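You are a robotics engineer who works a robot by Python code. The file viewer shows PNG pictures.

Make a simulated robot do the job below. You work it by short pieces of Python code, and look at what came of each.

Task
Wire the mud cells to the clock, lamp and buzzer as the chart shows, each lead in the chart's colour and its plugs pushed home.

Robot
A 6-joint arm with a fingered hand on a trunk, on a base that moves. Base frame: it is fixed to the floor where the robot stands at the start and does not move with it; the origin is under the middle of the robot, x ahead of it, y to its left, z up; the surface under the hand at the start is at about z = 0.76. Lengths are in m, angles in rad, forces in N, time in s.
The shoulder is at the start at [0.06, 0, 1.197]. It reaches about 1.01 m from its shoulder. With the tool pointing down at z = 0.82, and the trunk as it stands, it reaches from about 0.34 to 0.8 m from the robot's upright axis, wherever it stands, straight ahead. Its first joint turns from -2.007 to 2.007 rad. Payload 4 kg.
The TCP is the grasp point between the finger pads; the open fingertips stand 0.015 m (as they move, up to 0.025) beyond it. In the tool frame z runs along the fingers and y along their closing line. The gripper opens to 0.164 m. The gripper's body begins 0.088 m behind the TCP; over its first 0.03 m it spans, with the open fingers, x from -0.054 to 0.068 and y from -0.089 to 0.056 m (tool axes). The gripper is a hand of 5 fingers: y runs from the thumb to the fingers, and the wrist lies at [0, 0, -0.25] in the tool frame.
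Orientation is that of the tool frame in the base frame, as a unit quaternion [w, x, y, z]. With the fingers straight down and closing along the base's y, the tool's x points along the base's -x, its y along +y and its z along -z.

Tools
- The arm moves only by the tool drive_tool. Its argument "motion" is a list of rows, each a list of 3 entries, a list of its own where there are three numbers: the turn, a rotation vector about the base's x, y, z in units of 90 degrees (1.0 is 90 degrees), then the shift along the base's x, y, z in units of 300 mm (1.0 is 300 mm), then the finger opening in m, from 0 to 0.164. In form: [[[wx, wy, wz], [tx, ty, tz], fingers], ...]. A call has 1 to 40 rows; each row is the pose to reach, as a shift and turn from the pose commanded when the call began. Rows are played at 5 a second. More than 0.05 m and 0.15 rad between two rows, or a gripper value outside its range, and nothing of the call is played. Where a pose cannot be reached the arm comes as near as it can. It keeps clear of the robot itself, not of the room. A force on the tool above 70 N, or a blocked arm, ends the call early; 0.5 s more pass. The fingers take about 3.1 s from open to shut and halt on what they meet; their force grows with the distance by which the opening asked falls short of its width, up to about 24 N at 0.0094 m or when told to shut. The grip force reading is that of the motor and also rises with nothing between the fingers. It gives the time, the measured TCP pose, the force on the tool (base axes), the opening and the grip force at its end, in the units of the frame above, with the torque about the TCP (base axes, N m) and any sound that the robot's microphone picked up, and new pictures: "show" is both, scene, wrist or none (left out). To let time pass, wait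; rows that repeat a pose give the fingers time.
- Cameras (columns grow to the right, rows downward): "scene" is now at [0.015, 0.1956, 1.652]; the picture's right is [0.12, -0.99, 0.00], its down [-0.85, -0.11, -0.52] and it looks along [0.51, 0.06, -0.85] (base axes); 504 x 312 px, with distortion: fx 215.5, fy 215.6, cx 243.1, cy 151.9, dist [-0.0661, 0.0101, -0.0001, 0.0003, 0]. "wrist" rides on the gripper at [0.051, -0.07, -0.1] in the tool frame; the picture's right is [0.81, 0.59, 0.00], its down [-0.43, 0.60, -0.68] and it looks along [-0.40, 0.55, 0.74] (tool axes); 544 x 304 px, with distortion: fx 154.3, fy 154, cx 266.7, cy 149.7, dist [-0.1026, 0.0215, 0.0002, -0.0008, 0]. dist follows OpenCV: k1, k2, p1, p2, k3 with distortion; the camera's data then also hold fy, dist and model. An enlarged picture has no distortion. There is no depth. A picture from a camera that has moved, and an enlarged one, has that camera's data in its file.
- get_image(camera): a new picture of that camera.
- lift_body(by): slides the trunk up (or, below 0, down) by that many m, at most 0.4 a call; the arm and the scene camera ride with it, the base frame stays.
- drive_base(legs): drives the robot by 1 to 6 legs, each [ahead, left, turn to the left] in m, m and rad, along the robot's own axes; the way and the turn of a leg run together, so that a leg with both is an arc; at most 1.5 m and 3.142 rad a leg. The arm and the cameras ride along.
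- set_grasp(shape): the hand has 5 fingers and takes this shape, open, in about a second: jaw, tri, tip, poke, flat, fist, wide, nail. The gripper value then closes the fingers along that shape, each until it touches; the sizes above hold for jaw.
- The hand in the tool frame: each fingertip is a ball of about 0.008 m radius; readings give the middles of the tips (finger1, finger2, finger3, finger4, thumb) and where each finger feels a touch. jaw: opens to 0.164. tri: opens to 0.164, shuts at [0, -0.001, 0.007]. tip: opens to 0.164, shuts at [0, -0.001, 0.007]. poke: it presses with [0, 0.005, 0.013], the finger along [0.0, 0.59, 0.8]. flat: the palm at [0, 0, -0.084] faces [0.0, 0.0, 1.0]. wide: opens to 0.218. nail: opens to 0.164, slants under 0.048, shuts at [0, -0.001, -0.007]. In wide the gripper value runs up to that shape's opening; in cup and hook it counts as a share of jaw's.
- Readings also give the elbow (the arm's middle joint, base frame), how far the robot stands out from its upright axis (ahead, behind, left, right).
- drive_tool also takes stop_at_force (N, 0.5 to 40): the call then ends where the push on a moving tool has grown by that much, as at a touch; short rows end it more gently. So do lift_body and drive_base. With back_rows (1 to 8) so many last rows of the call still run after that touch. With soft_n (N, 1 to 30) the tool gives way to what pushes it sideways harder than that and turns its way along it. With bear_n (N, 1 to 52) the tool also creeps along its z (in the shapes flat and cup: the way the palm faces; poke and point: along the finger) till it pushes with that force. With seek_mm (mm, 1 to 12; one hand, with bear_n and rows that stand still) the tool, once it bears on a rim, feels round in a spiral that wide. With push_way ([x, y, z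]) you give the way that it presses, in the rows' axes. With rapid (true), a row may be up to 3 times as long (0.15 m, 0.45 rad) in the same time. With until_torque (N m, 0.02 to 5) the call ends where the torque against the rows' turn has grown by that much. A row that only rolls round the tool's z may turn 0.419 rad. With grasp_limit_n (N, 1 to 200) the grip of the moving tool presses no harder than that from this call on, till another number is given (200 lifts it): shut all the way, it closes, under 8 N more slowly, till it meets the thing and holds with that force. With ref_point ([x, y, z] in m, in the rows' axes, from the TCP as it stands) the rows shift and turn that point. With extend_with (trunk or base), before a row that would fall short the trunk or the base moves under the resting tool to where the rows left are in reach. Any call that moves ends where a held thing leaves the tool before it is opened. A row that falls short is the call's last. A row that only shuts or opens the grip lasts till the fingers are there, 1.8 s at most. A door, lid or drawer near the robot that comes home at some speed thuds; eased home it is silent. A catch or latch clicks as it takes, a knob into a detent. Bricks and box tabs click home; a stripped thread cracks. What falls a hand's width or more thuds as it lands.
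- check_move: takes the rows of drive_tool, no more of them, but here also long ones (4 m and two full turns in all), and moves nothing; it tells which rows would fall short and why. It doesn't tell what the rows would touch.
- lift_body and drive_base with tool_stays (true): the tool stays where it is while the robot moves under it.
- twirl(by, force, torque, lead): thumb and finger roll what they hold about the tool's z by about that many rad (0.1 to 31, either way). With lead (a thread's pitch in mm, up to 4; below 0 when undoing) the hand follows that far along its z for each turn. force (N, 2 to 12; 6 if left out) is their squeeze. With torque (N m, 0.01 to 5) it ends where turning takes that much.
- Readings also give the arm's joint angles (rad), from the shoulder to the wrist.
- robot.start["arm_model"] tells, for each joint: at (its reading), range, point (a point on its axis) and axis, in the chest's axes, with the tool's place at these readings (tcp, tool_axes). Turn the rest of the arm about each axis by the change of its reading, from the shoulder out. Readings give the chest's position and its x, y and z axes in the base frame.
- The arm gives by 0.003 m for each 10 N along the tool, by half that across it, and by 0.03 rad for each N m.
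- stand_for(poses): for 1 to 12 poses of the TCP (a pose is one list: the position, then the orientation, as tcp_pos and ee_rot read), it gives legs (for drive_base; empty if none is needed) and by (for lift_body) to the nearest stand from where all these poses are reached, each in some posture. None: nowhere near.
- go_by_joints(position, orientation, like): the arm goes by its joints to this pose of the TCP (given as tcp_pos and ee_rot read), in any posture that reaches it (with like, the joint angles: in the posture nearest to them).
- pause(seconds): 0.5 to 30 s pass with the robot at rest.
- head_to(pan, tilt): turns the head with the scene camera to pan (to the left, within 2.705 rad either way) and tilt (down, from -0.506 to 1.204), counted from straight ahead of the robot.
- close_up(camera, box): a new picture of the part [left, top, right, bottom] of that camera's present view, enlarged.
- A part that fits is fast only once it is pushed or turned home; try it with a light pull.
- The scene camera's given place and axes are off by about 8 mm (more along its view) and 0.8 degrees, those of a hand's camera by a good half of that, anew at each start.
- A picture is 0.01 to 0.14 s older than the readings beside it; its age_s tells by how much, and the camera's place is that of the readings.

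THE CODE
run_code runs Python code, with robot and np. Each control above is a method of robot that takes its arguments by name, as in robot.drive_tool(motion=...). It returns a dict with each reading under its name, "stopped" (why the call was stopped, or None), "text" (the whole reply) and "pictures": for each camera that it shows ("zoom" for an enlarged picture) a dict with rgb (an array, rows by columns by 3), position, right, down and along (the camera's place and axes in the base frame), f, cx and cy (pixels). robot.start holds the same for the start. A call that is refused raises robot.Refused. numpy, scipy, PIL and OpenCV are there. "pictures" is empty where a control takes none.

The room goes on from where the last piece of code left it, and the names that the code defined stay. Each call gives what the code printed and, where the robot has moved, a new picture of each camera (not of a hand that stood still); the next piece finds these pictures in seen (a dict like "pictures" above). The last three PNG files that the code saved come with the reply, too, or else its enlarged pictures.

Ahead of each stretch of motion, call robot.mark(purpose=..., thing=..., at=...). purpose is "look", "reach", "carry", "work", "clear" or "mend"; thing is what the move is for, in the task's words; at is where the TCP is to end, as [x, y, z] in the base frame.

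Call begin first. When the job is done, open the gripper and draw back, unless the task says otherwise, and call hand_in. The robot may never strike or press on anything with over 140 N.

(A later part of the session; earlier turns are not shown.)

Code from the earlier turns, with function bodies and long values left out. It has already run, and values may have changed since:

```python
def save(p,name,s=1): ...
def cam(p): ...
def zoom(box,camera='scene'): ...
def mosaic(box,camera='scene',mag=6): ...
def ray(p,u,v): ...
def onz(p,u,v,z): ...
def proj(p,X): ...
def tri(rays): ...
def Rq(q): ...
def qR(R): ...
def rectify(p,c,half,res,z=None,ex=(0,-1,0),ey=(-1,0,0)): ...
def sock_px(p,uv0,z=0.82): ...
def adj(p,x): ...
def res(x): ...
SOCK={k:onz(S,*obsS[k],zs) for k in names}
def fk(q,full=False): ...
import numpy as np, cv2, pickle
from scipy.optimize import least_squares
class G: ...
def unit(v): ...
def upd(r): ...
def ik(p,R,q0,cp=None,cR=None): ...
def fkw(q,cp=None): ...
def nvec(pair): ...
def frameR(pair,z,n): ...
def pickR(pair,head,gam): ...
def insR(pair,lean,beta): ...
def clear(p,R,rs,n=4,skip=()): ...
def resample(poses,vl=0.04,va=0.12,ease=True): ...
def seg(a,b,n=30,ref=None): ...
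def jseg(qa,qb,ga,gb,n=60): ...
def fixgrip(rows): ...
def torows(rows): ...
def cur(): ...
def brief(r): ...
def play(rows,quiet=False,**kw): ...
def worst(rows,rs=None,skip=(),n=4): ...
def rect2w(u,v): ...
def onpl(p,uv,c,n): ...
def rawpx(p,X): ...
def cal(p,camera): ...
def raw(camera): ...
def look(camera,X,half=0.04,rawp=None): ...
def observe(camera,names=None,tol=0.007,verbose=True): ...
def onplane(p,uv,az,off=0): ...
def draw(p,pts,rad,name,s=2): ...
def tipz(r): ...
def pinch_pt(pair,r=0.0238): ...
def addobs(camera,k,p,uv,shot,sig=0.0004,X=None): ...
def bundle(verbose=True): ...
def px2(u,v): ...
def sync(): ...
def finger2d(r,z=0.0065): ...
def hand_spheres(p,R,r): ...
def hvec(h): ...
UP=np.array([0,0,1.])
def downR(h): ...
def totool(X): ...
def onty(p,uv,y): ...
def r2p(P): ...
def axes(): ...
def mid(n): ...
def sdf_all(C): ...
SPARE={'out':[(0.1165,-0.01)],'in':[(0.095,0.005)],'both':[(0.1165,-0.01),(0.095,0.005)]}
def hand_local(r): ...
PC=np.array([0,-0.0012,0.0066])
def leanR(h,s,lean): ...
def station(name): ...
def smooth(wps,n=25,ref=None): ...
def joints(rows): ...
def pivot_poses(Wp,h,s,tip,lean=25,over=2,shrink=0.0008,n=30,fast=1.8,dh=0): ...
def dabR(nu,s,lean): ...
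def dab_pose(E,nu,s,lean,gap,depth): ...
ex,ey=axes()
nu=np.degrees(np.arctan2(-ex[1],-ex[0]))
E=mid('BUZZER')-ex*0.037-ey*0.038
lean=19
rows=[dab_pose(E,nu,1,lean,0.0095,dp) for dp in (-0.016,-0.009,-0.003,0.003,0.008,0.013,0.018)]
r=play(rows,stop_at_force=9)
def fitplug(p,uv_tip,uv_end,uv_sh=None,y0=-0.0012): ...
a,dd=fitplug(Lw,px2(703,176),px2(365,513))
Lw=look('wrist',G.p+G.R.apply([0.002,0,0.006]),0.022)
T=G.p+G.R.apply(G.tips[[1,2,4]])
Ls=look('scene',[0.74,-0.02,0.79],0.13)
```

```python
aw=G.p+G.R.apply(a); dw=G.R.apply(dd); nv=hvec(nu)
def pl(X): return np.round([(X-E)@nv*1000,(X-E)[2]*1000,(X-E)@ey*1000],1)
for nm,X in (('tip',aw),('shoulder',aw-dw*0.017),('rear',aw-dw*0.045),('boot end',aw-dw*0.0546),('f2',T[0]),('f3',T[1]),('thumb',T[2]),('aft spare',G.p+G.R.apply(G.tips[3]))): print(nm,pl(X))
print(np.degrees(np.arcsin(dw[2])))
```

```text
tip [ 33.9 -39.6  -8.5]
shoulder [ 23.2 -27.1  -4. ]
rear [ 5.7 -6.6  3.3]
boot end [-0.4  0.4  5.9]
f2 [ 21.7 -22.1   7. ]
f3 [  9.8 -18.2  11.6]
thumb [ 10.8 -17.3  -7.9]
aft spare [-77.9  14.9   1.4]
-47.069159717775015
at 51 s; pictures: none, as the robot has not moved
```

```python
def pivot_poses(Wp,h,s,tip,lean=0,over=2,shrink=0.0005,n=30,fast=1.5,dh=0):
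    v=tip-PC; rho=np.hypot(v[0],v[2])-0.002; a0=np.degrees(np.arctan2(v[2],abs(v[0])))+lean; out=[]
    for u in np.linspace(0,1,n):
        ph=np.radians(a0+(90+over-a0)*u); hh=h+dh*min(1,2.5*u); R=leanR(hh,s,lean*max(0,1-fast*u))
        c=Wp+(rho-shrink*min(1,3*u))*(-np.cos(ph)*hvec(hh)+np.sin(ph)*UP)
        out.append((c-R.apply(PC),R,G.cg))
    return out
def rim(cell,ang,depth=0.006): return mid(cell)+hvec(ang)*0.0412-UP*depth
PC=np.array([0,-0.0006,0.0055]); tip=a.copy()
SPARE['now']=[(0.1015,0.002)]; G.spare='now'
for ang,h in ((-25,165),(-30,165),(-35,160),(-30,170),(-40,160)):
    for ln in (0,8,15): print(ang,h,ln,worst(pivot_poses(rim('CHALK',ang),h,1,tip,ln),rs=0.012,n=2))
```

```text
-25 165 0 [(4.6, 'CHALK', 'spare0', 0), (16.4, 'OCHRE', 'fin2', 0)]
-25 165 8 [(1.3, 'CHALK', 'spare0', 0), (20.0, 'OCHRE', 'tip2', 0)]
-25 165 15 [(-0.6, 'CHALK', 'spare0', 0), (22.5, 'OCHRE', 'tip2', 0)]
-30 165 0 [(7.0, 'CHALK', 'spare0', 0), (18.9, 'OCHRE', 'fin2', 0)]
-30 165 8 [(4.1, 'CHALK', 'spare0', 0), (22.7, 'OCHRE', 'tip2', 0)]
-30 165 15 [(2.3, 'CHALK', 'spare0', 0), (25.5, 'OCHRE', 'tip2', 0)]
-35 160 0 [(7.0, 'CHALK', 'spare0', 0), (24.5, 'OCHRE', 'fin2', 0)]
-35 160 8 [(4.1, 'CHALK', 'spare0', 0), (27.6, 'OCHRE', 'fin2', 0)]
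-35 160 15 [(2.3, 'CHALK', 'spare0', 0), (30.4, 'OCHRE', 'tip2', 0)]
-30 170 0 [(8.6, 'CHALK', 'tip1', 7), (16.4, 'OCHRE', 'fin2', 0)]
-30 170 8 [(7.1, 'CHALK', 'spare0', 0), (20.5, 'OCHRE', 'tip2', 0)]
-30 170 15 [(5.5, 'CHALK', 'spare0', 0), (23.5, 'OCHRE', 'tip2', 0)]
-40 160 0 [(8.6, 'CHALK', 'tip1', 7), (27.3, 'OCHRE', 'fin2', 0)]
-40 160 8 [(7.1, 'CHALK', 'spare0', 0), (30.3, 'OCHRE', 'fin2', 0)]
-40 160 15 [(5.5, 'CHALK', 'spare0', 0), (30.4, 'board', 'spare0', 0)]
at 51 s; pictures: none, as the robot has not moved
```

```python
h=165; Wp=rim('CHALK',-27); arc=pivot_poses(Wp,h,1,tip,4)
pre=(arc[0][0]-hvec(h)*0.006,arc[0][1],G.cg)
a0=cur(); w1=(a0[0]+nv*0.006+[0,-0.004,0.034],dabR(nu-4,1,9),G.cg); w2=(pre[0]-hvec(h)*0.018+[0,0,0.012],leanR(h+6,1,3),G.cg)
rows=resample(smooth([a0,w1,w2,pre]),vl=0.025); print(len(rows),worst(rows[1:],rs=0.012),joints(rows))
robot.mark(purpose='work',thing='black lead, first plug: swing it upright against the lid of the chalk cell',at=[float(v) for v in arc[-1][0]])
assert worst(rows[1:],rs=0.012)[0][0]>1.5
r=play(rows); print(G.tips); observe('wrist',['CHALK+','CHALK-','SAND+','SAND-'])
Lw=look('wrist',G.p+G.R.apply([0.008,0,0.01]),0.035); Lw['rgb']=(255*(Lw['rgb']/255.)**0.7).astype(np.uint8); draw(Lw,[G.p+G.R.apply(tip),Wp],0.001,'a.png')
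```

```text
8 [(0.1, 'CHALK', 'spare0', 6), (5.3, 'BUZZER', 'tip2', 0), (18.2, 'OCHRE', 'fin1', 0), (31.8, 'BUZZERtop', 'spare3', 0)] {'err': 0.0, 'step': [0.01, 0.02, 0.06, 0.05, 0.14, 0.1], 'j6': (np.float64(0.38), np.float64(0.71)), 'j7': (np.float64(-1.61), np.float64(-1.13)), 'end': [-0.15, 0.18, 2.23, -0.04, 0.66, -1.13]}
Traceback (most recent call last):
  File "code47", line 6, in <module>
    assert worst(rows[1:],rs=0.012)[0][0]>1.5
           ^^^^^^^^^^^^^^^^^^^^^^^^^^^^^^^^^^
AssertionError
at 51 s; pictures: none, as the robot has not moved
```

```python
w1=(a0[0]+nv*0.006+[0,-0.004,0.040],dabR(nu-2,1,6),G.cg); w2=(pre[0]-hvec(h)*0.008+[0,0,0.02],leanR(h+6,1,1),G.cg)
rows=resample(smooth([a0,w1,w2,pre]),vl=0.025); print(len(rows),worst(rows[1:],rs=0.012),joints(rows))
assert worst(rows[1:],rs=0.012)[0][0]>1.5
r=play(rows); print(G.tips); observe('wrist',['CHALK+','CHALK-','SAND+','SAND-'])
def bright(L,g=0.7): L['rgb']=(255*(L['rgb']/255.)**g).astype(np.uint8); return L
Lw=bright(look('wrist',G.p+G.R.apply([0.008,0,0.01]),0.035)); draw(Lw,[G.p+G.R.apply(tip),Wp],0.001,'a.png')
```

```text
8 [(0.1, 'CHALK', 'spare0', 6), (5.7, 'BUZZER', 'tip2', 0), (19.3, 'OCHRE', 'fin1', 0), (29.4, 'BUZZERtop', 'spare3', 0)] {'err': 0.0, 'step': [0.01, 0.03, 0.07, 0.06, 0.16, 0.11], 'j6': (np.float64(0.39), np.float64(0.76)), 'j7': (np.float64(-1.66), np.float64(-1.13)), 'end': [-0.15, 0.18, 2.23, -0.04, 0.66, -1.13]}
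Traceback (most recent call last):
  File "code48", line 3, in <module>
    assert worst(rows[1:],rs=0.012)[0][0]>1.5
           ^^^^^^^^^^^^^^^^^^^^^^^^^^^^^^^^^^
AssertionError
at 51 s; pictures: none, as the robot has not moved
```

```python
h=165; Wp=rim('CHALK',-30,0.0055); arc=pivot_poses(Wp,h,1,tip,1)
pre=(arc[0][0]-hvec(h)*0.005,arc[0][1],G.cg); w2=(pre[0]-hvec(h)*0.008+[0,0,0.02],leanR(h+6,1,1),G.cg)
rows=resample(smooth([a0,w1,w2,pre]),vl=0.025); print(len(rows),worst(rows[1:],rs=0.012),joints(rows))
assert worst(rows[1:],rs=0.012)[0][0]>1.5
r=play(rows); print(G.tips); observe('wrist',['CHALK+','CHALK-','SAND+','SAND-'])
def bright(L,g=0.7): L['rgb']=(255*(L['rgb']/255.)**g).astype(np.uint8); return L
Lw=bright(look('wrist',G.p+G.R.apply([0.008,0,0.01]),0.035)); draw(Lw,[G.p+G.R.apply(tip),Wp],0.001,'a.png')
```

```text
8 [(4.5, 'CHALK', 'spare0', 6), (5.6, 'BUZZER', 'tip2', 0), (19.1, 'OCHRE', 'fin1', 0), (29.4, 'BUZZERtop', 'spare3', 0)] {'err': 0.0, 'step': [0.01, 0.03, 0.07, 0.06, 0.16, 0.11], 'j6': (np.float64(0.39), np.float64(0.76)), 'j7': (np.float64(-1.66), np.float64(-1.17)), 'end': [-0.13, 0.21, 2.2, -0.01, 0.72, -1.17]}
clock 52.8 | tcp_pos [0.5552, 0.0506, 0.8341] | force [-0.7, 0.6, -0.6] | torque [-0.01, 0.02, 0.02] | finger_gap 0.0107 | finger_force 3.5 | joint angles [-0.127, 0.197, 0.0, 2.208, -0.009, 0.719, -1.182]
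    {'touch': [None, [0.0047, 0.0058, 0.0063], [-0.0023, 0.0049, 0.0044], None, [-0.0006, -0.0074, 0.0042]], "joints allow a turn about the tool's z of": [4.189, -1.745]}
    off target mm [ 0.4 -0.6 -0.1] deg [-0.01 -0.15  0.18]
[[ 0.0965 -0.0316  0.0019]
 [ 0.0064  0.0084  0.0058]
 [-0.0074  0.0093  0.0048]
 [-0.093  -0.0295  0.0031]
 [-0.0003 -0.0094  0.0048]]
wrist {'CHALK-': [0.8, -0.1], 'SAND+': [0.8, -1.8]}
at 53 s; pictures: scene, wrist, a.png
```

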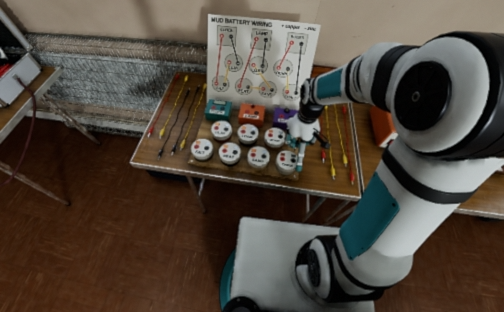

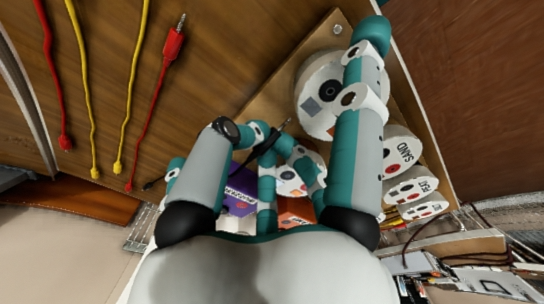

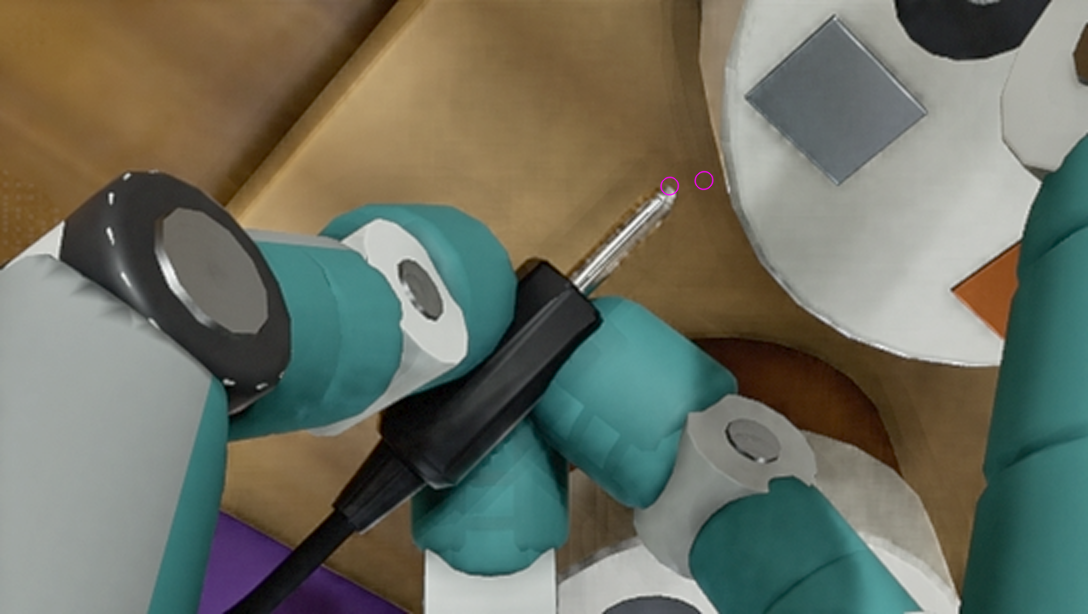

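```python
arc=pivot_poses(Wp+hvec(h)*0.001,h,1,tip,1,over=1,shrink=0.0005,n=9)
rows=[(arc[0][0]-hvec(h)*0.002,arc[0][1],G.cg)]+arc
r=play(rows,stop_at_force=7); print(G.tips)
Lw=bright(look('wrist',G.p+G.R.apply([0.0,0,0.012]),0.035)); save(Lw,'a.png',2); Ls=bright(look('scene',Wp+[0,0,0.02],0.03)); save(Ls,'b.png',2)
```

```text
clock 55.2 | tcp_pos [0.5238, 0.0608, 0.8506] | force [0.3, -0.4, 0.2] | torque [0.0, -0.01, 0.02] | finger_gap 0.0095 | finger_force 3.1 | joint angles [-0.157, 0.103, 0.0, 2.279, 0.0, 0.752, -1.15]
    {'touch': [None, [0.0042, 0.0068, 0.005], None, None, [0.0008, -0.0064, 0.0062]], "joints allow a turn about the tool's z of": [4.189, -1.745]}
    off target mm [-0.2  1.3  1. ] deg [-0.04 -0.34 -0.17]
[[ 0.1046 -0.0344 -0.0037]
 [ 0.0065  0.0093  0.006 ]
 [-0.0061  0.0092  0.0059]
 [-0.1012 -0.0331 -0.0009]
 [ 0.0004 -0.0093  0.0056]]
at 55 s; pictures: scene, wrist, a.png, b.png
```

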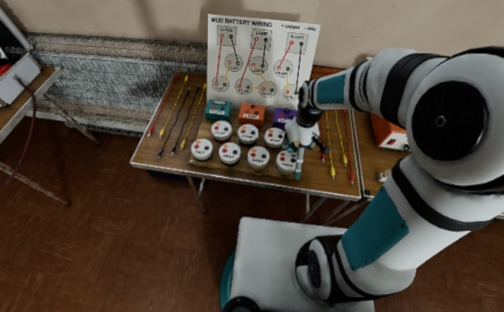

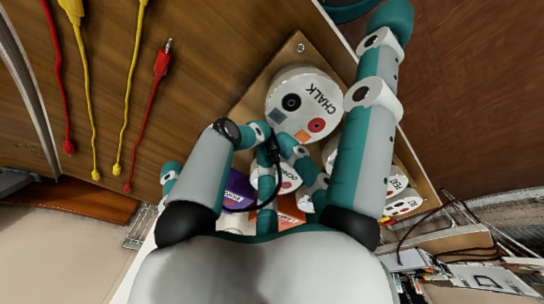

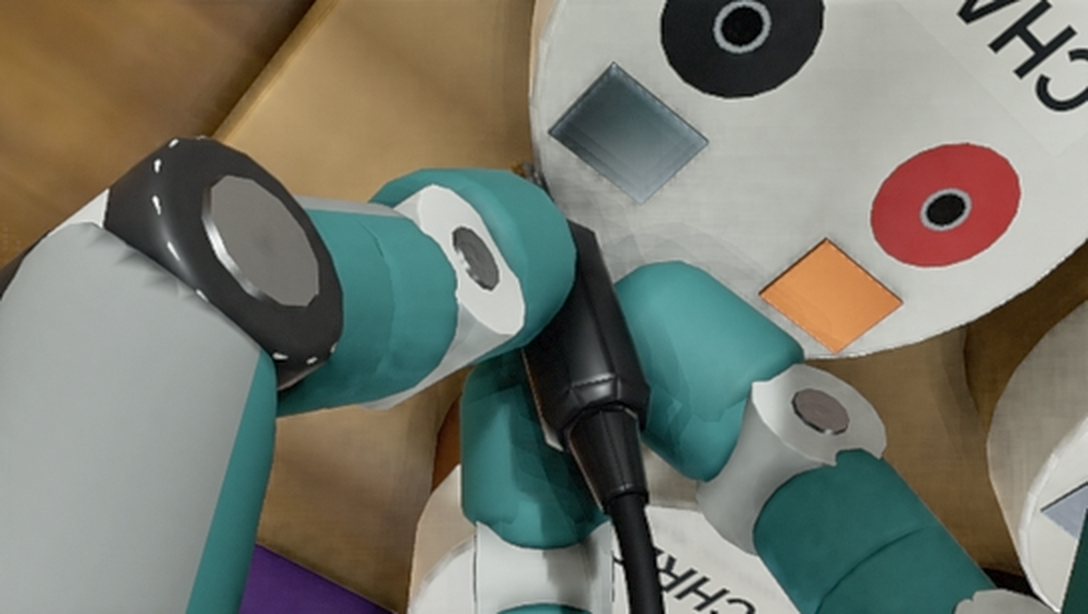

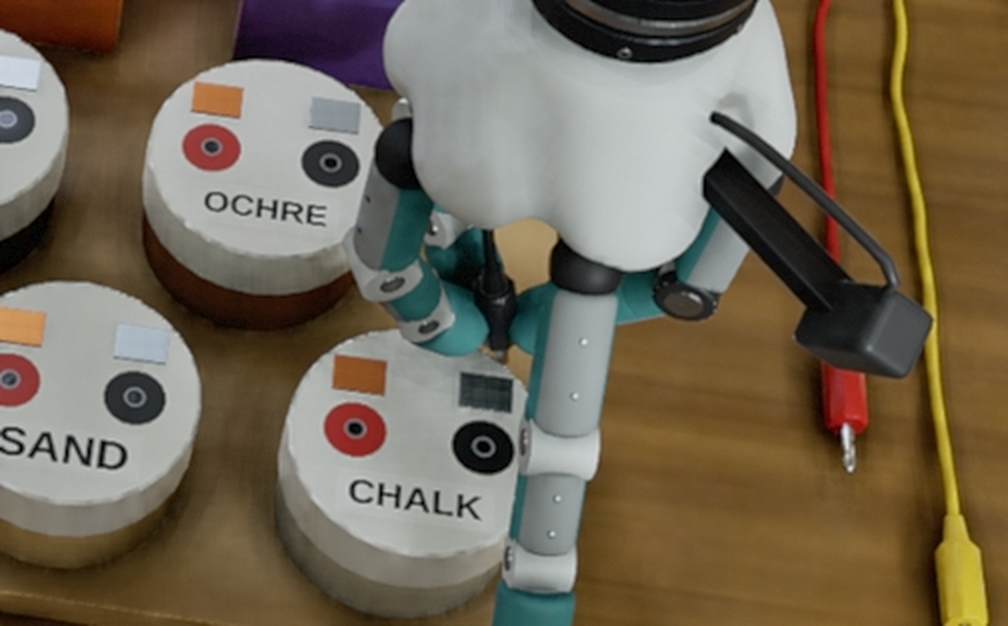

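```python
Lz=bright(look('wrist',G.p+G.R.apply([0.0,0,0.025]),0.01)); save(Lz,'a.png',2)
for uv in ((523,163),(627,503),(603,415)): print([onty(Lw,px2(*uv),y).round(4) for y in (-0.001,0,0.001)])
for nm,a_,b_ in (('end',(627,503),(491,262)),('rear',(603,415),(495,291))):
    X,e=tri([ray(Lw,*px2(*a_)),ray(Ls,*px2(*b_))]); print(nm,totool(X),np.round(e,4))
print(cam(Lz)['f'])
```

```text
[array([-0.0029, -0.001 ,  0.047 ]), array([-0.0037,  0.    ,  0.0491]), array([-0.0045,  0.001 ,  0.0512])]
[array([ 0.0104, -0.001 , -0.0255]), array([ 0.0098,  0.    , -0.0244]), array([ 0.0092,  0.001 , -0.0233])]
[array([ 0.0083, -0.001 , -0.0122]), array([ 0.0076,  0.    , -0.0109]), array([ 0.007 ,  0.001 , -0.0096])]
end [ 0.0061  0.0055 -0.0188] [0.0006 0.0006]
rear [ 0.0067  0.0018 -0.0084] [0.0003 0.0003]
909.8
at 55 s; pictures: a.png
```

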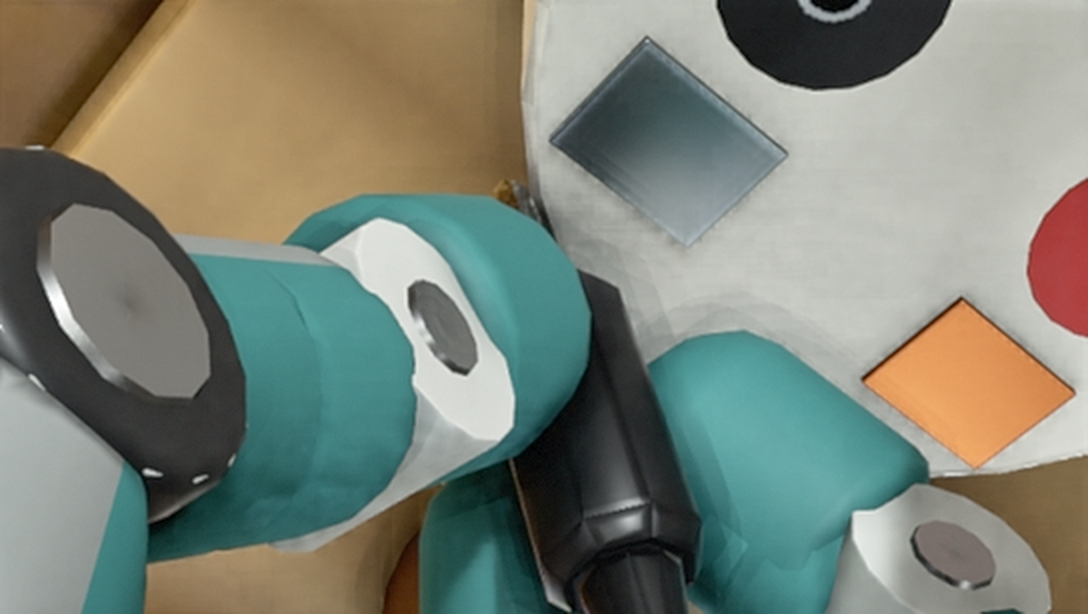

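```python
lib8=r'''
def crop(p,X,half,px=900):
    """upsampled cut of picture p round X, still a pinhole picture"""
    c=proj(p,X); k=half/((np.asarray(X)-p['position'])@p['along'])*p['f']; s=px/2/k
    M=np.array([[s,0,px/2-s*c[0]],[0,s,px/2-s*c[1]]]); o=dict(p); o['rgb']=cv2.warpAffine(p['rgb'],M,(px,px),flags=cv2.INTER_CUBIC)
    o['f']=p['f']*s; o['cx']=s*p['cx']+M[0,2]; o['cy']=s*p['cy']+M[1,2]; o.pop('nom',None); return o
PROF=[(0,0),(0.001,0.0013),(0.003,0.002),(0.017,0.002),(0.017,0.0063),(0.0432,0.0063),(0.045,0.0042),(0.045,0.0038),(0.0546,0.0025)]
def outline(p,tip,d,col=(255,0,255),im=None):
    im=p['rgb'].copy() if im is None else im; side=unit(np.cross(d,tip-d*0.03-p['position'])); oth=np.cross(d,side)
    for sg in (1,-1):
        uv=proj(p,np.array([tip-d*s+sg*side*r for s,r in PROF])); cv2.polylines(im,[np.round(uv*16).astype(np.int32)],False,col,1,cv2.LINE_AA,4)
    for s,r in (PROF[4],PROF[5],PROF[8]):
        an=np.linspace(0,2*np.pi,24); uv=proj(p,tip-d*s+r*(np.outer(np.cos(an),side)+np.outer(np.sin(an),oth)))
        for q in uv: cv2.circle(im,tuple(np.round(q).astype(int)),1,col,-1)
    return im
def mark(im,p,X,r=0.001,col=(0,255,0)):
    q=proj(p,X); k=r/((np.asarray(X)-p['position'])@p['along'])*p['f']; cv2.circle(im,tuple(np.round(q*16).astype(int)),int(k*16),col,1,cv2.LINE_AA,4); return im
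def tow(x): return G.p+G.R.apply(x)
'''
open('lib8.py','w').write(lib8); exec(lib8)
Cw=crop(Lw,tow([0.003,0,0.008]),0.024,700); Cs=crop(Ls,tow([0.003,0,0.008]),0.03,700)
tp_t=np.array([0.002,-0.007,0.034]); d_t=unit(tp_t-np.array([0.0061,0.0055,-0.0188]))
save(np.hstack([outline(Cw,tow(tp_t),G.R.apply(d_t)),outline(Cs,tow(tp_t),G.R.apply(d_t))]),'a.png'); save(np.hstack([Cw['rgb'],Cs['rgb']]),'b.png')
```

```text
at 55 s; pictures: a.png, b.png
```

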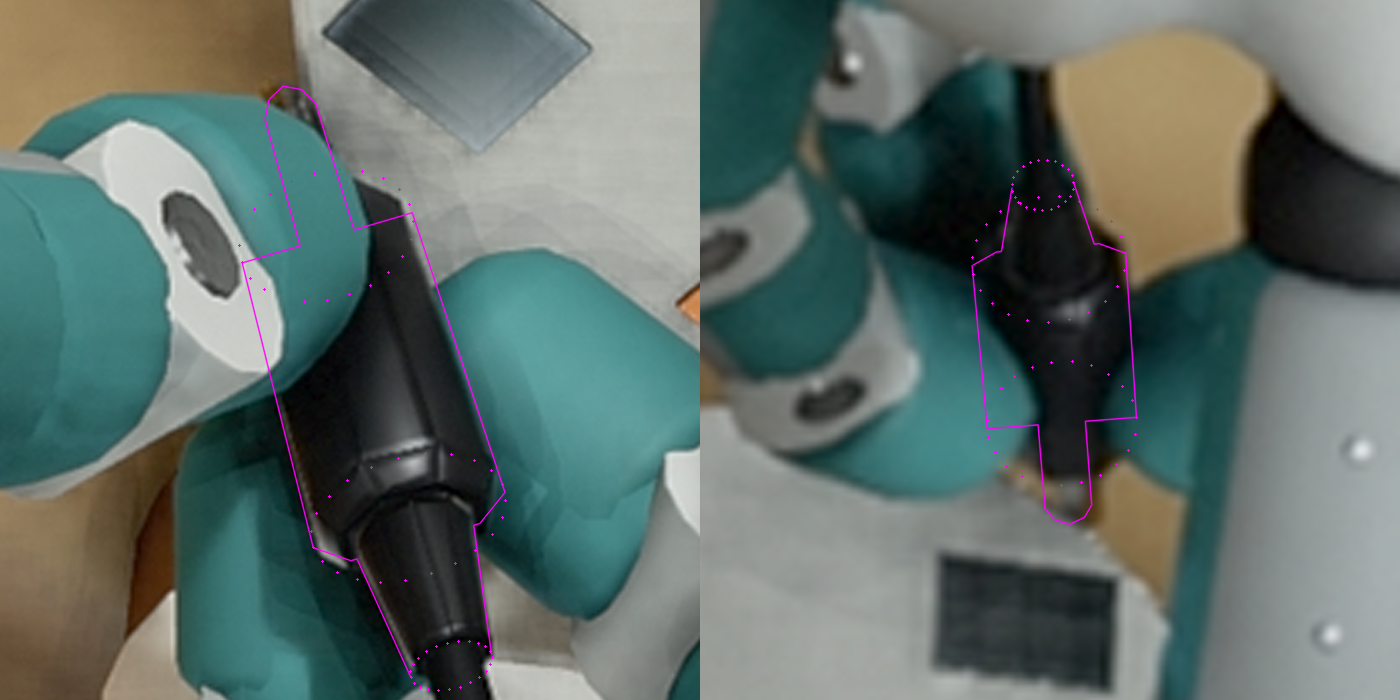

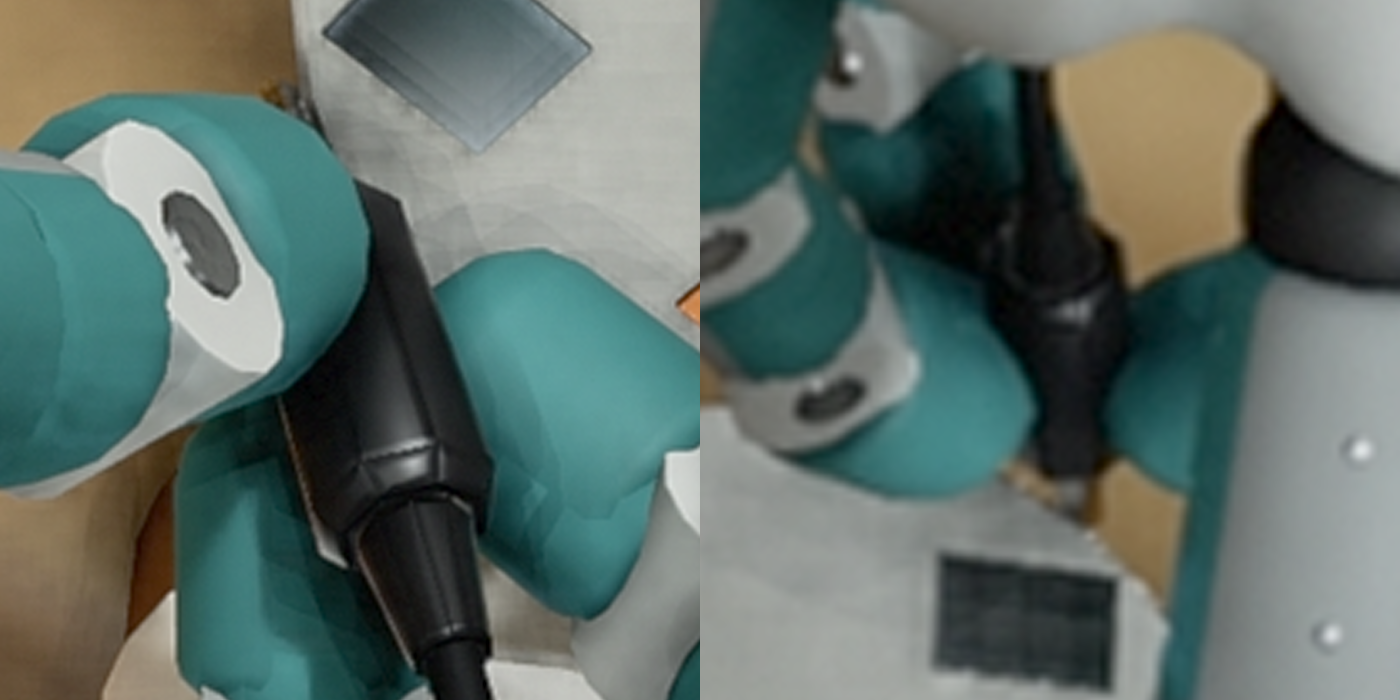

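```python
r=play([(G.cpos,G.cRt,0.0)]*4,grasp_limit_n=11); print(G.tips)
def pair_view(X,name='a.png',half=0.024,tip=None,d=None,marks=()):
    global Lw,Ls,Cw,Cs
    Lw=bright(look('wrist',X,half*1.15),0.8); Ls=bright(look('scene',X,half),0.8); Cw=crop(Lw,X,half,700); Cs=crop(Ls,X,half*1.25,700); o=[]
    for C in (Cw,Cs):
        im=C['rgb'].copy() if tip is None else outline(C,tip,d)
        for M in marks: mark(im,C,M)
        o.append(im)
    save(np.hstack(o),name)
pair_view(tow([0.003,0,0.008]),tip=tow(tp_t),d=G.R.apply(d_t))
```

```text
clock 56.5 | tcp_pos [0.524, 0.0607, 0.8506] | force [0.5, -0.2, -0.3] | torque [-0.04, 0.01, 0.0] | finger_gap 0.0092 | finger_force 7.6 | joint angles [-0.157, 0.103, 0.0, 2.279, 0.0, 0.754, -1.15]
    {'mean force': [0.5, -0.61, -0.16], 'touch': [None, [0.0036, 0.0058, 0.0051], [-0.0009, 0.0059, 0.0046], None, [0.001, -0.0061, 0.0061]], "joints allow a turn about the tool's z of": [4.189, -1.745]}
    off target mm [0.  1.2 1. ] deg [-0.04 -0.34 -0.17]
[[ 0.0955 -0.0312  0.0028]
 [ 0.0071  0.0084  0.0051]
 [-0.0069  0.0084  0.0055]
 [-0.0897 -0.0285  0.0051]
 [-0.0007 -0.0077  0.0049]]
at 57 s; pictures: scene, wrist, a.png
```

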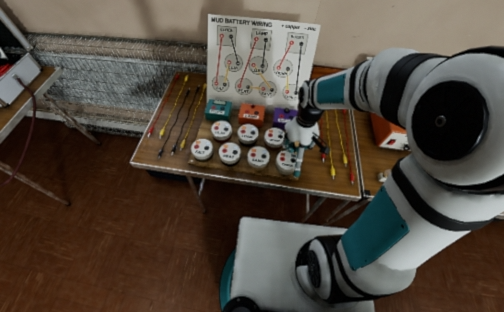

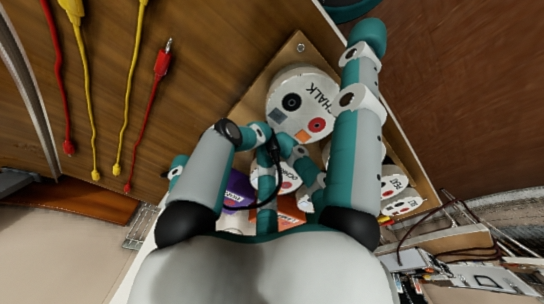

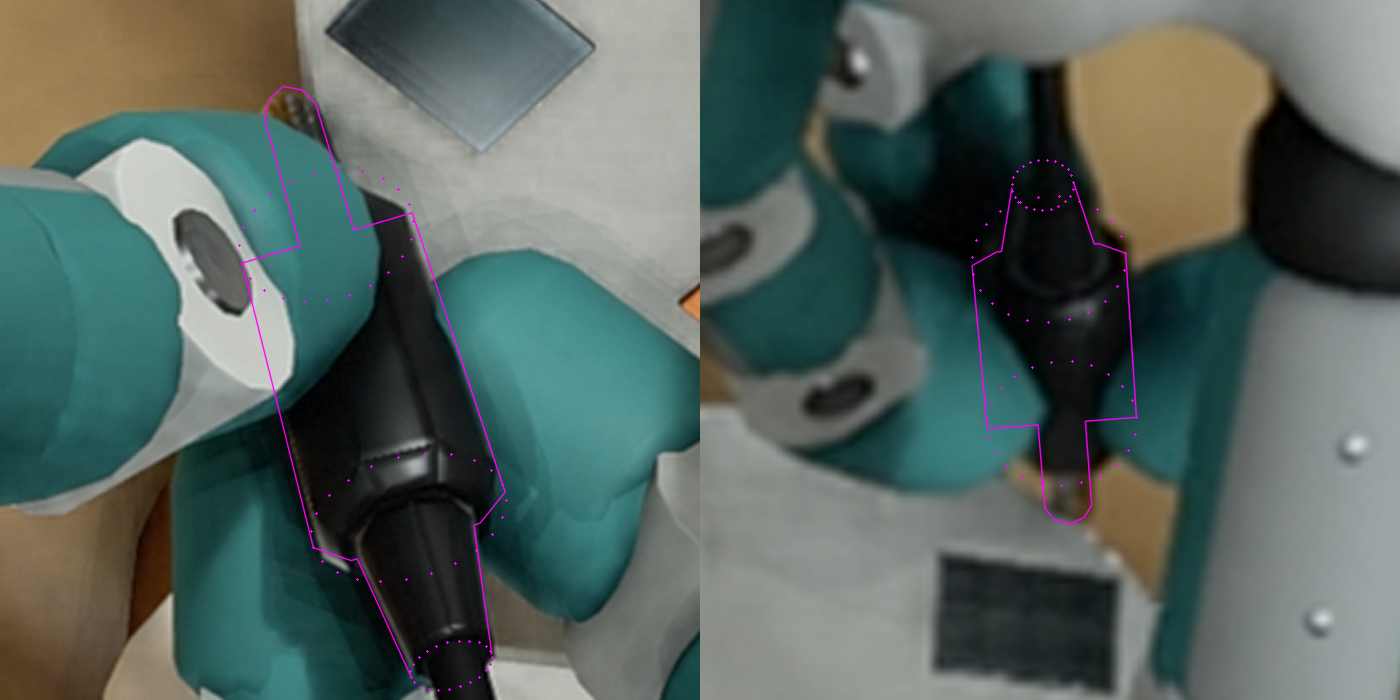

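```python
Lb=bright(look('scene',[0.72,0.0,0.79],0.14)); save(Lb,'a.png',2)
Lb2=bright(look('wrist',[0.76,-0.02,0.78],0.12)); save(Lb2,'b.png',2)
```

```text
at 57 s; pictures: a.png, b.png
```

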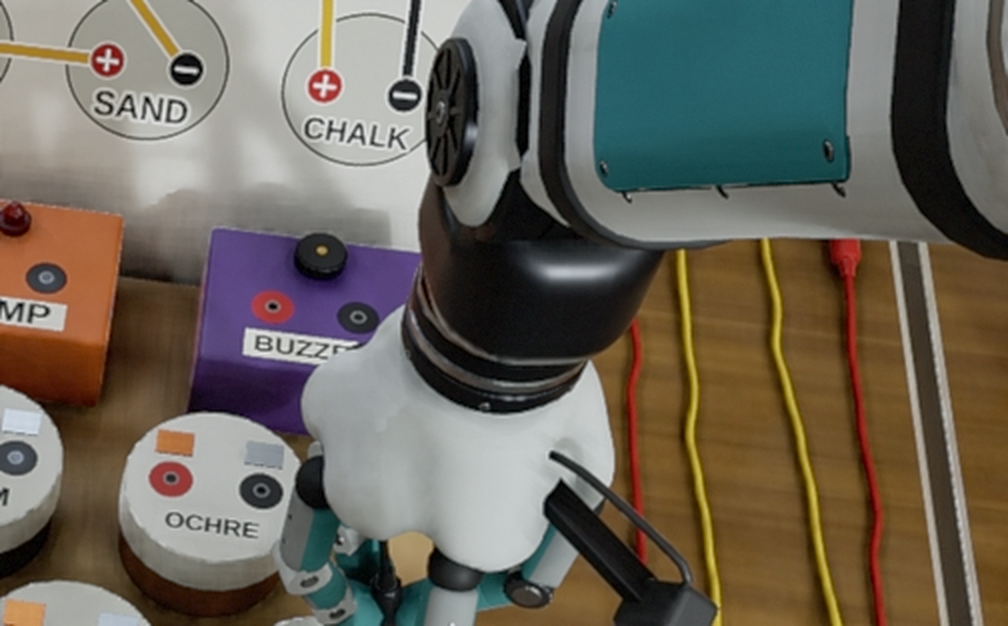

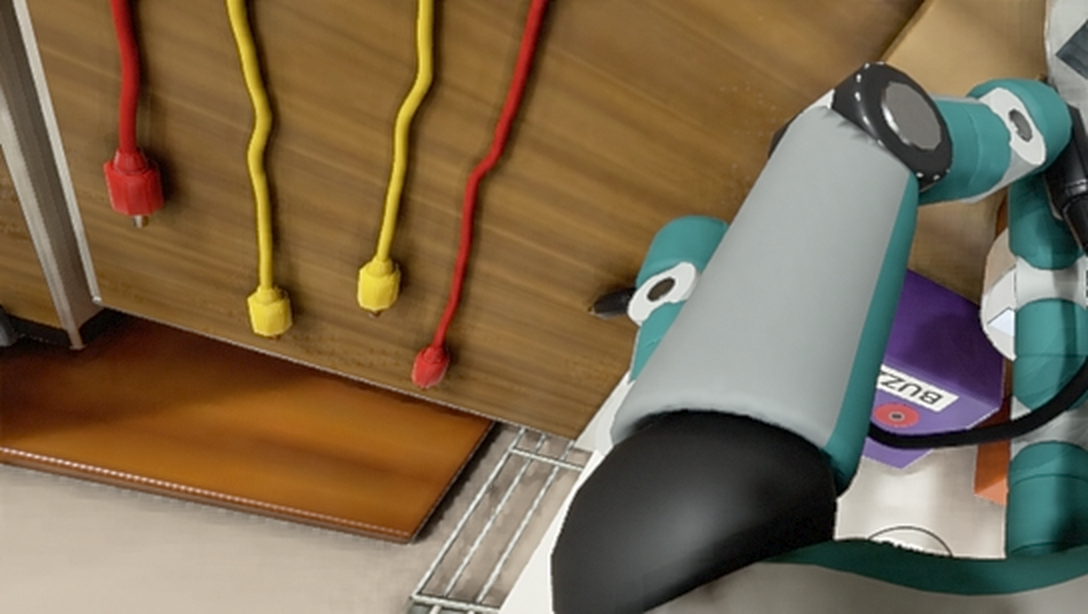

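```python
print('B tip',onz(Lb2,*px2(590,310),0.7667))
G.spare='both'; a0=cur()
robot.mark(purpose='carry',thing='black lead, first plug, to LOAM minus',at=[float(v) for v in SOCK['LOAM-']+[0,0,0.02]])
w1=(a0[0]+[0.003,-0.003,0.025],a0[1],0.0); w2=(np.array([0.475,-0.02,0.925]),downR(165),0.0)
rows=resample(smooth([a0,w1,w2]),vl=0.03); print(len(rows),worst(rows,rs=0.012),joints(rows))
r=play(rows); print(G.tips)
Lb=bright(look('scene',[0.62,-0.02,0.80],0.14)); save(Lb,'a.png',2)
Lb2=bright(look('wrist',[0.62,-0.02,0.80],0.15)); save(Lb2,'b.png',2)
```

```text
B tip [ 0.7871 -0.0165  0.7667]
6 [(24.4, 'CHALK', 'tip1', 0), (43.0, 'OCHRE', 'tip2', 0), (55.3, 'BUZZER', 'spare3', 0), (68.8, 'SAND', 'fin1', 0)] {'err': 0.0, 'step': [0.06, 0.07, 0.03, 0.0, 0.05, 0.06], 'j6': (np.float64(0.79), np.float64(0.96)), 'j7': (np.float64(-1.37), np.float64(-1.16)), 'end': [0.06, -0.17, 2.35, 0.0, 0.96, -1.37]}
clock 58.2 | tcp_pos [0.4736, -0.0197, 0.9252] | force [0.5, -0.2, 0.0] | torque [-0.01, 0.04, 0.02] | finger_gap 0.0093 | finger_force 7.6 | joint angles [0.065, -0.185, 0.0, 2.361, 0.003, 0.96, -1.374]
    {'touch': [None, [0.0055, 0.0059, 0.0048], [-0.0005, 0.0065, 0.005], None, [0.0014, -0.0061, 0.0062]], "joints allow a turn about the tool's z of": [4.363, -1.571]}
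    off target mm [-1.4  0.3  0.2] deg [ 0.07 -0.36 -0.17]
[[ 0.0956 -0.0312  0.0029]
 [ 0.0071  0.0084  0.0051]
 [-0.0055  0.008   0.0046]
 [-0.0897 -0.0285  0.0051]
 [-0.0005 -0.0071  0.004 ]]
at 58 s; pictures: scene, wrist, a.png, b.png
```

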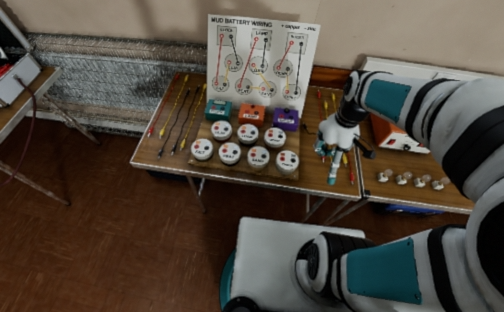

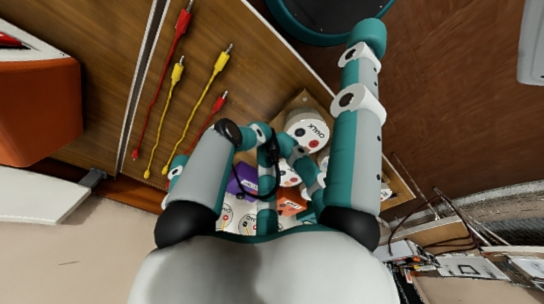

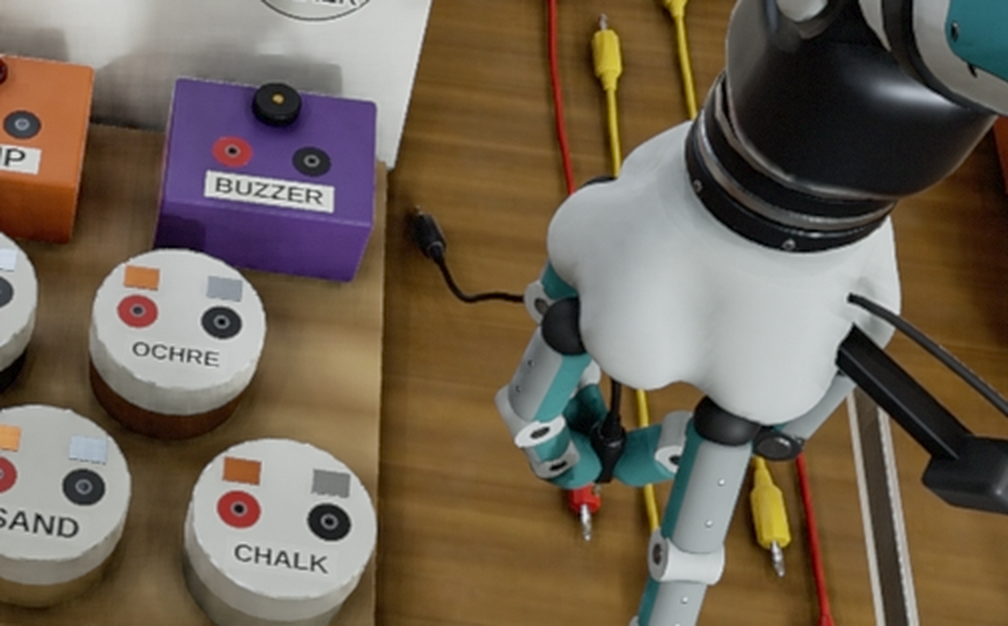

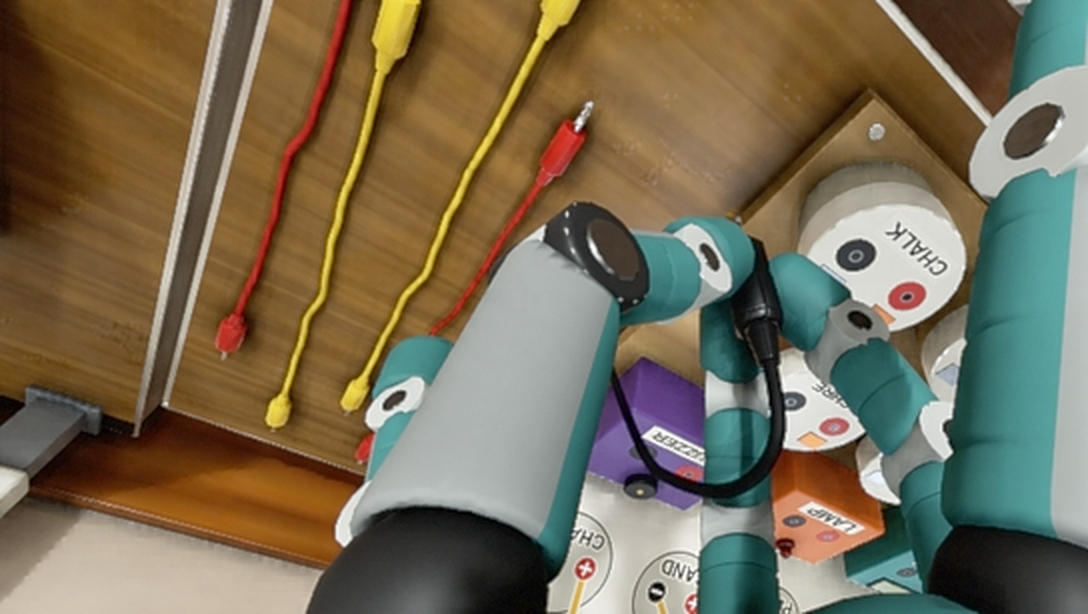

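```python
print('B tip',onz(Lb,*px2(415,205),0.763))
a0=cur(); w2=(np.array([0.51,-0.035,0.985]),downR(140),0.0)
rows=resample(seg(a0,w2),vl=0.02); print(len(rows),joints(rows))
r=play(rows); print(G.tips)
Lb=bright(look('scene',[0.60,-0.02,0.83],0.14)); save(Lb,'a.png',2)
Lb2=bright(look('wrist',[0.58,-0.02,0.80],0.15)); save(Lb2,'b.png',2)
```

```text
B tip [0.7141 0.0051 0.763 ]
6 {'err': 0.0, 'step': [0.01, 0.01, 0.04, 0.0, 0.04, 0.09], 'j6': (np.float64(0.98), np.float64(1.12)), 'j7': (np.float64(-1.33), np.float64(-0.97)), 'end': [0.09, -0.15, 2.17, 0.0, 1.12, -0.97]}
clock 59.9 | tcp_pos [0.5099, -0.0356, 0.9855] | force [-0.6, -0.6, 0.0] | torque [0.01, 0.01, -0.01] | finger_gap 0.0093 | finger_force 8.1 | joint angles [0.093, -0.155, 0.0, 2.169, -0.003, 1.126, -0.963]
    {'touch': [None, [0.0048, 0.0066, 0.0052], [-0.0017, 0.0053, 0.0049], None, [0.0011, -0.0057, 0.0059]], "joints allow a turn about the tool's z of": [3.84, -1.92]}
    off target mm [-0.1 -0.6  0.5] deg [-0.29 -0.14 -0.13]
[[ 0.0956 -0.0312  0.0029]
 [ 0.0071  0.0084  0.0051]
 [-0.0055  0.008   0.0046]
 [-0.0897 -0.0285  0.0051]
 [-0.0005 -0.0071  0.004 ]]
at 60 s; pictures: scene, wrist, a.png, b.png
```

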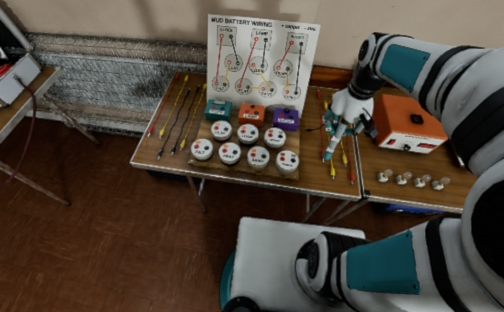

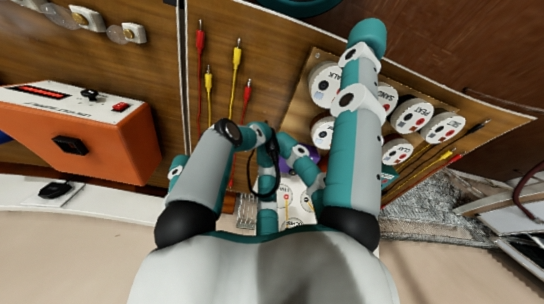

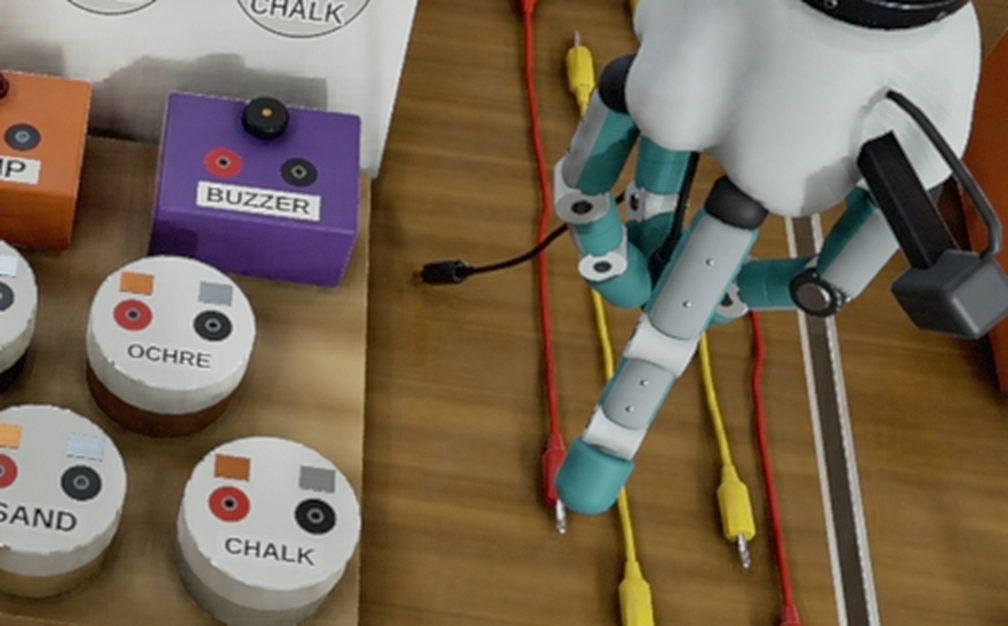

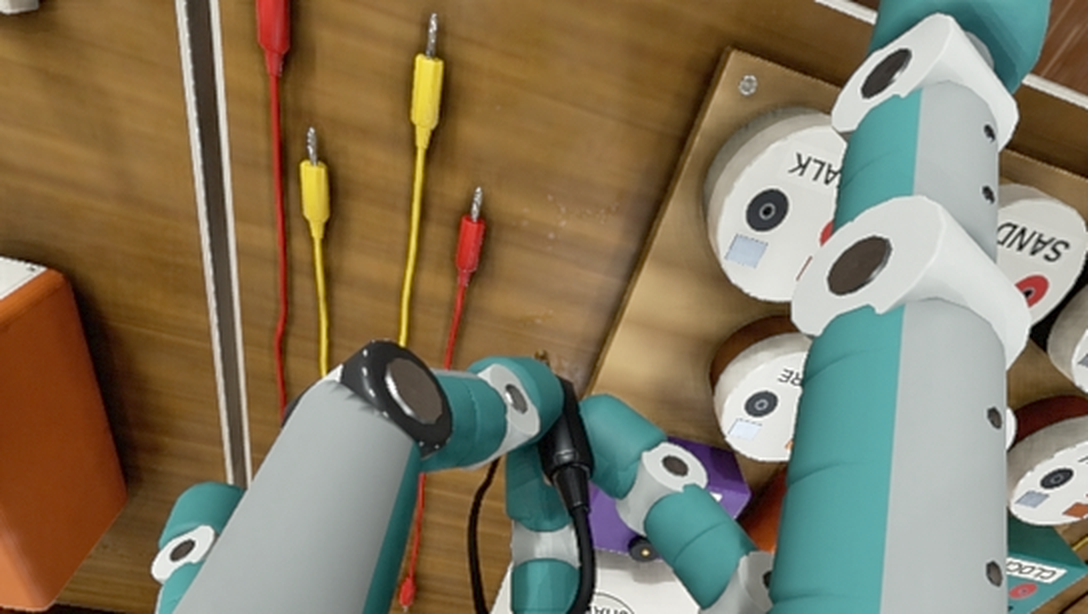

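```python
print('B tip',onz(Lb,*px2(417,273),0.761))
T=SOCK['LOAM-']; Rh=downR(80); a0=cur()
hov=(T+[0,0,0.012]-Rh.apply(tp_t),Rh,0.0)
wps=[a0,(np.array([0.525,-0.025,1.025]),downR(118),0.0),(np.array([0.572,0.035,1.02]),downR(88),0.0),(np.array([0.585,0.13,0.94]),Rh,0.0),hov]
rows=resample(smooth(wps),vl=0.025,va=0.09); print(len(rows),worst(rows,rs=0.012),joints(rows))
r=play(rows); print(G.tips)
Lb=bright(look('scene',[0.60,0.08,0.82],0.14)); save(Lb,'b.png',2)
pair_view(tow([0.003,0,0.02]),half=0.032,tip=tow(tp_t),d=G.R.apply(d_t),marks=[T])
```

```text
B tip [ 0.6768 -0.0046  0.761 ]
21 [(31.0, 'LOAM', 'tip1', 20), (32.5, 'CLAY', 'spare0', 20), (32.5, 'OCHRE', 'spare3', 20), (46.8, 'CHALK', 'spare3', 20)] {'err': 0.0, 'step': [0.04, 0.05, 0.02, 0.0, 0.04, 0.12], 'j6': (np.float64(0.9), np.float64(1.22)), 'j7': (np.float64(-0.93), np.float64(0.61)), 'end': [-0.43, 0.35, 1.89, 0.0, 0.9, 0.61]}
clock 64.8 | tcp_pos [0.5972, 0.2086, 0.8672] | force [-0.3, -0.5, 0.3] | torque [-0.02, -0.01, -0.01] | finger_gap 0.0075 | finger_force 7.7 | joint angles [-0.433, 0.34, 0.0, 1.901, 0.0, 0.901, 0.602]
    {'touch': [None, [0.0046, 0.0057, 0.0049], [0.0001, 0.0065, 0.0047], None, [0.001, -0.0047, 0.0059]], "joints allow a turn about the tool's z of": [2.269, -3.491]}
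    off target mm [ 0.9  0.7 -0.5] deg [0.   0.   0.18]
[[ 0.0956 -0.0312  0.0029]
 [ 0.0079  0.0084  0.0053]
 [-0.0057  0.0068  0.0046]
 [-0.0897 -0.0285  0.0051]
 [ 0.0005 -0.0082  0.0047]]
at 65 s; pictures: scene, wrist, b.png, a.png
```

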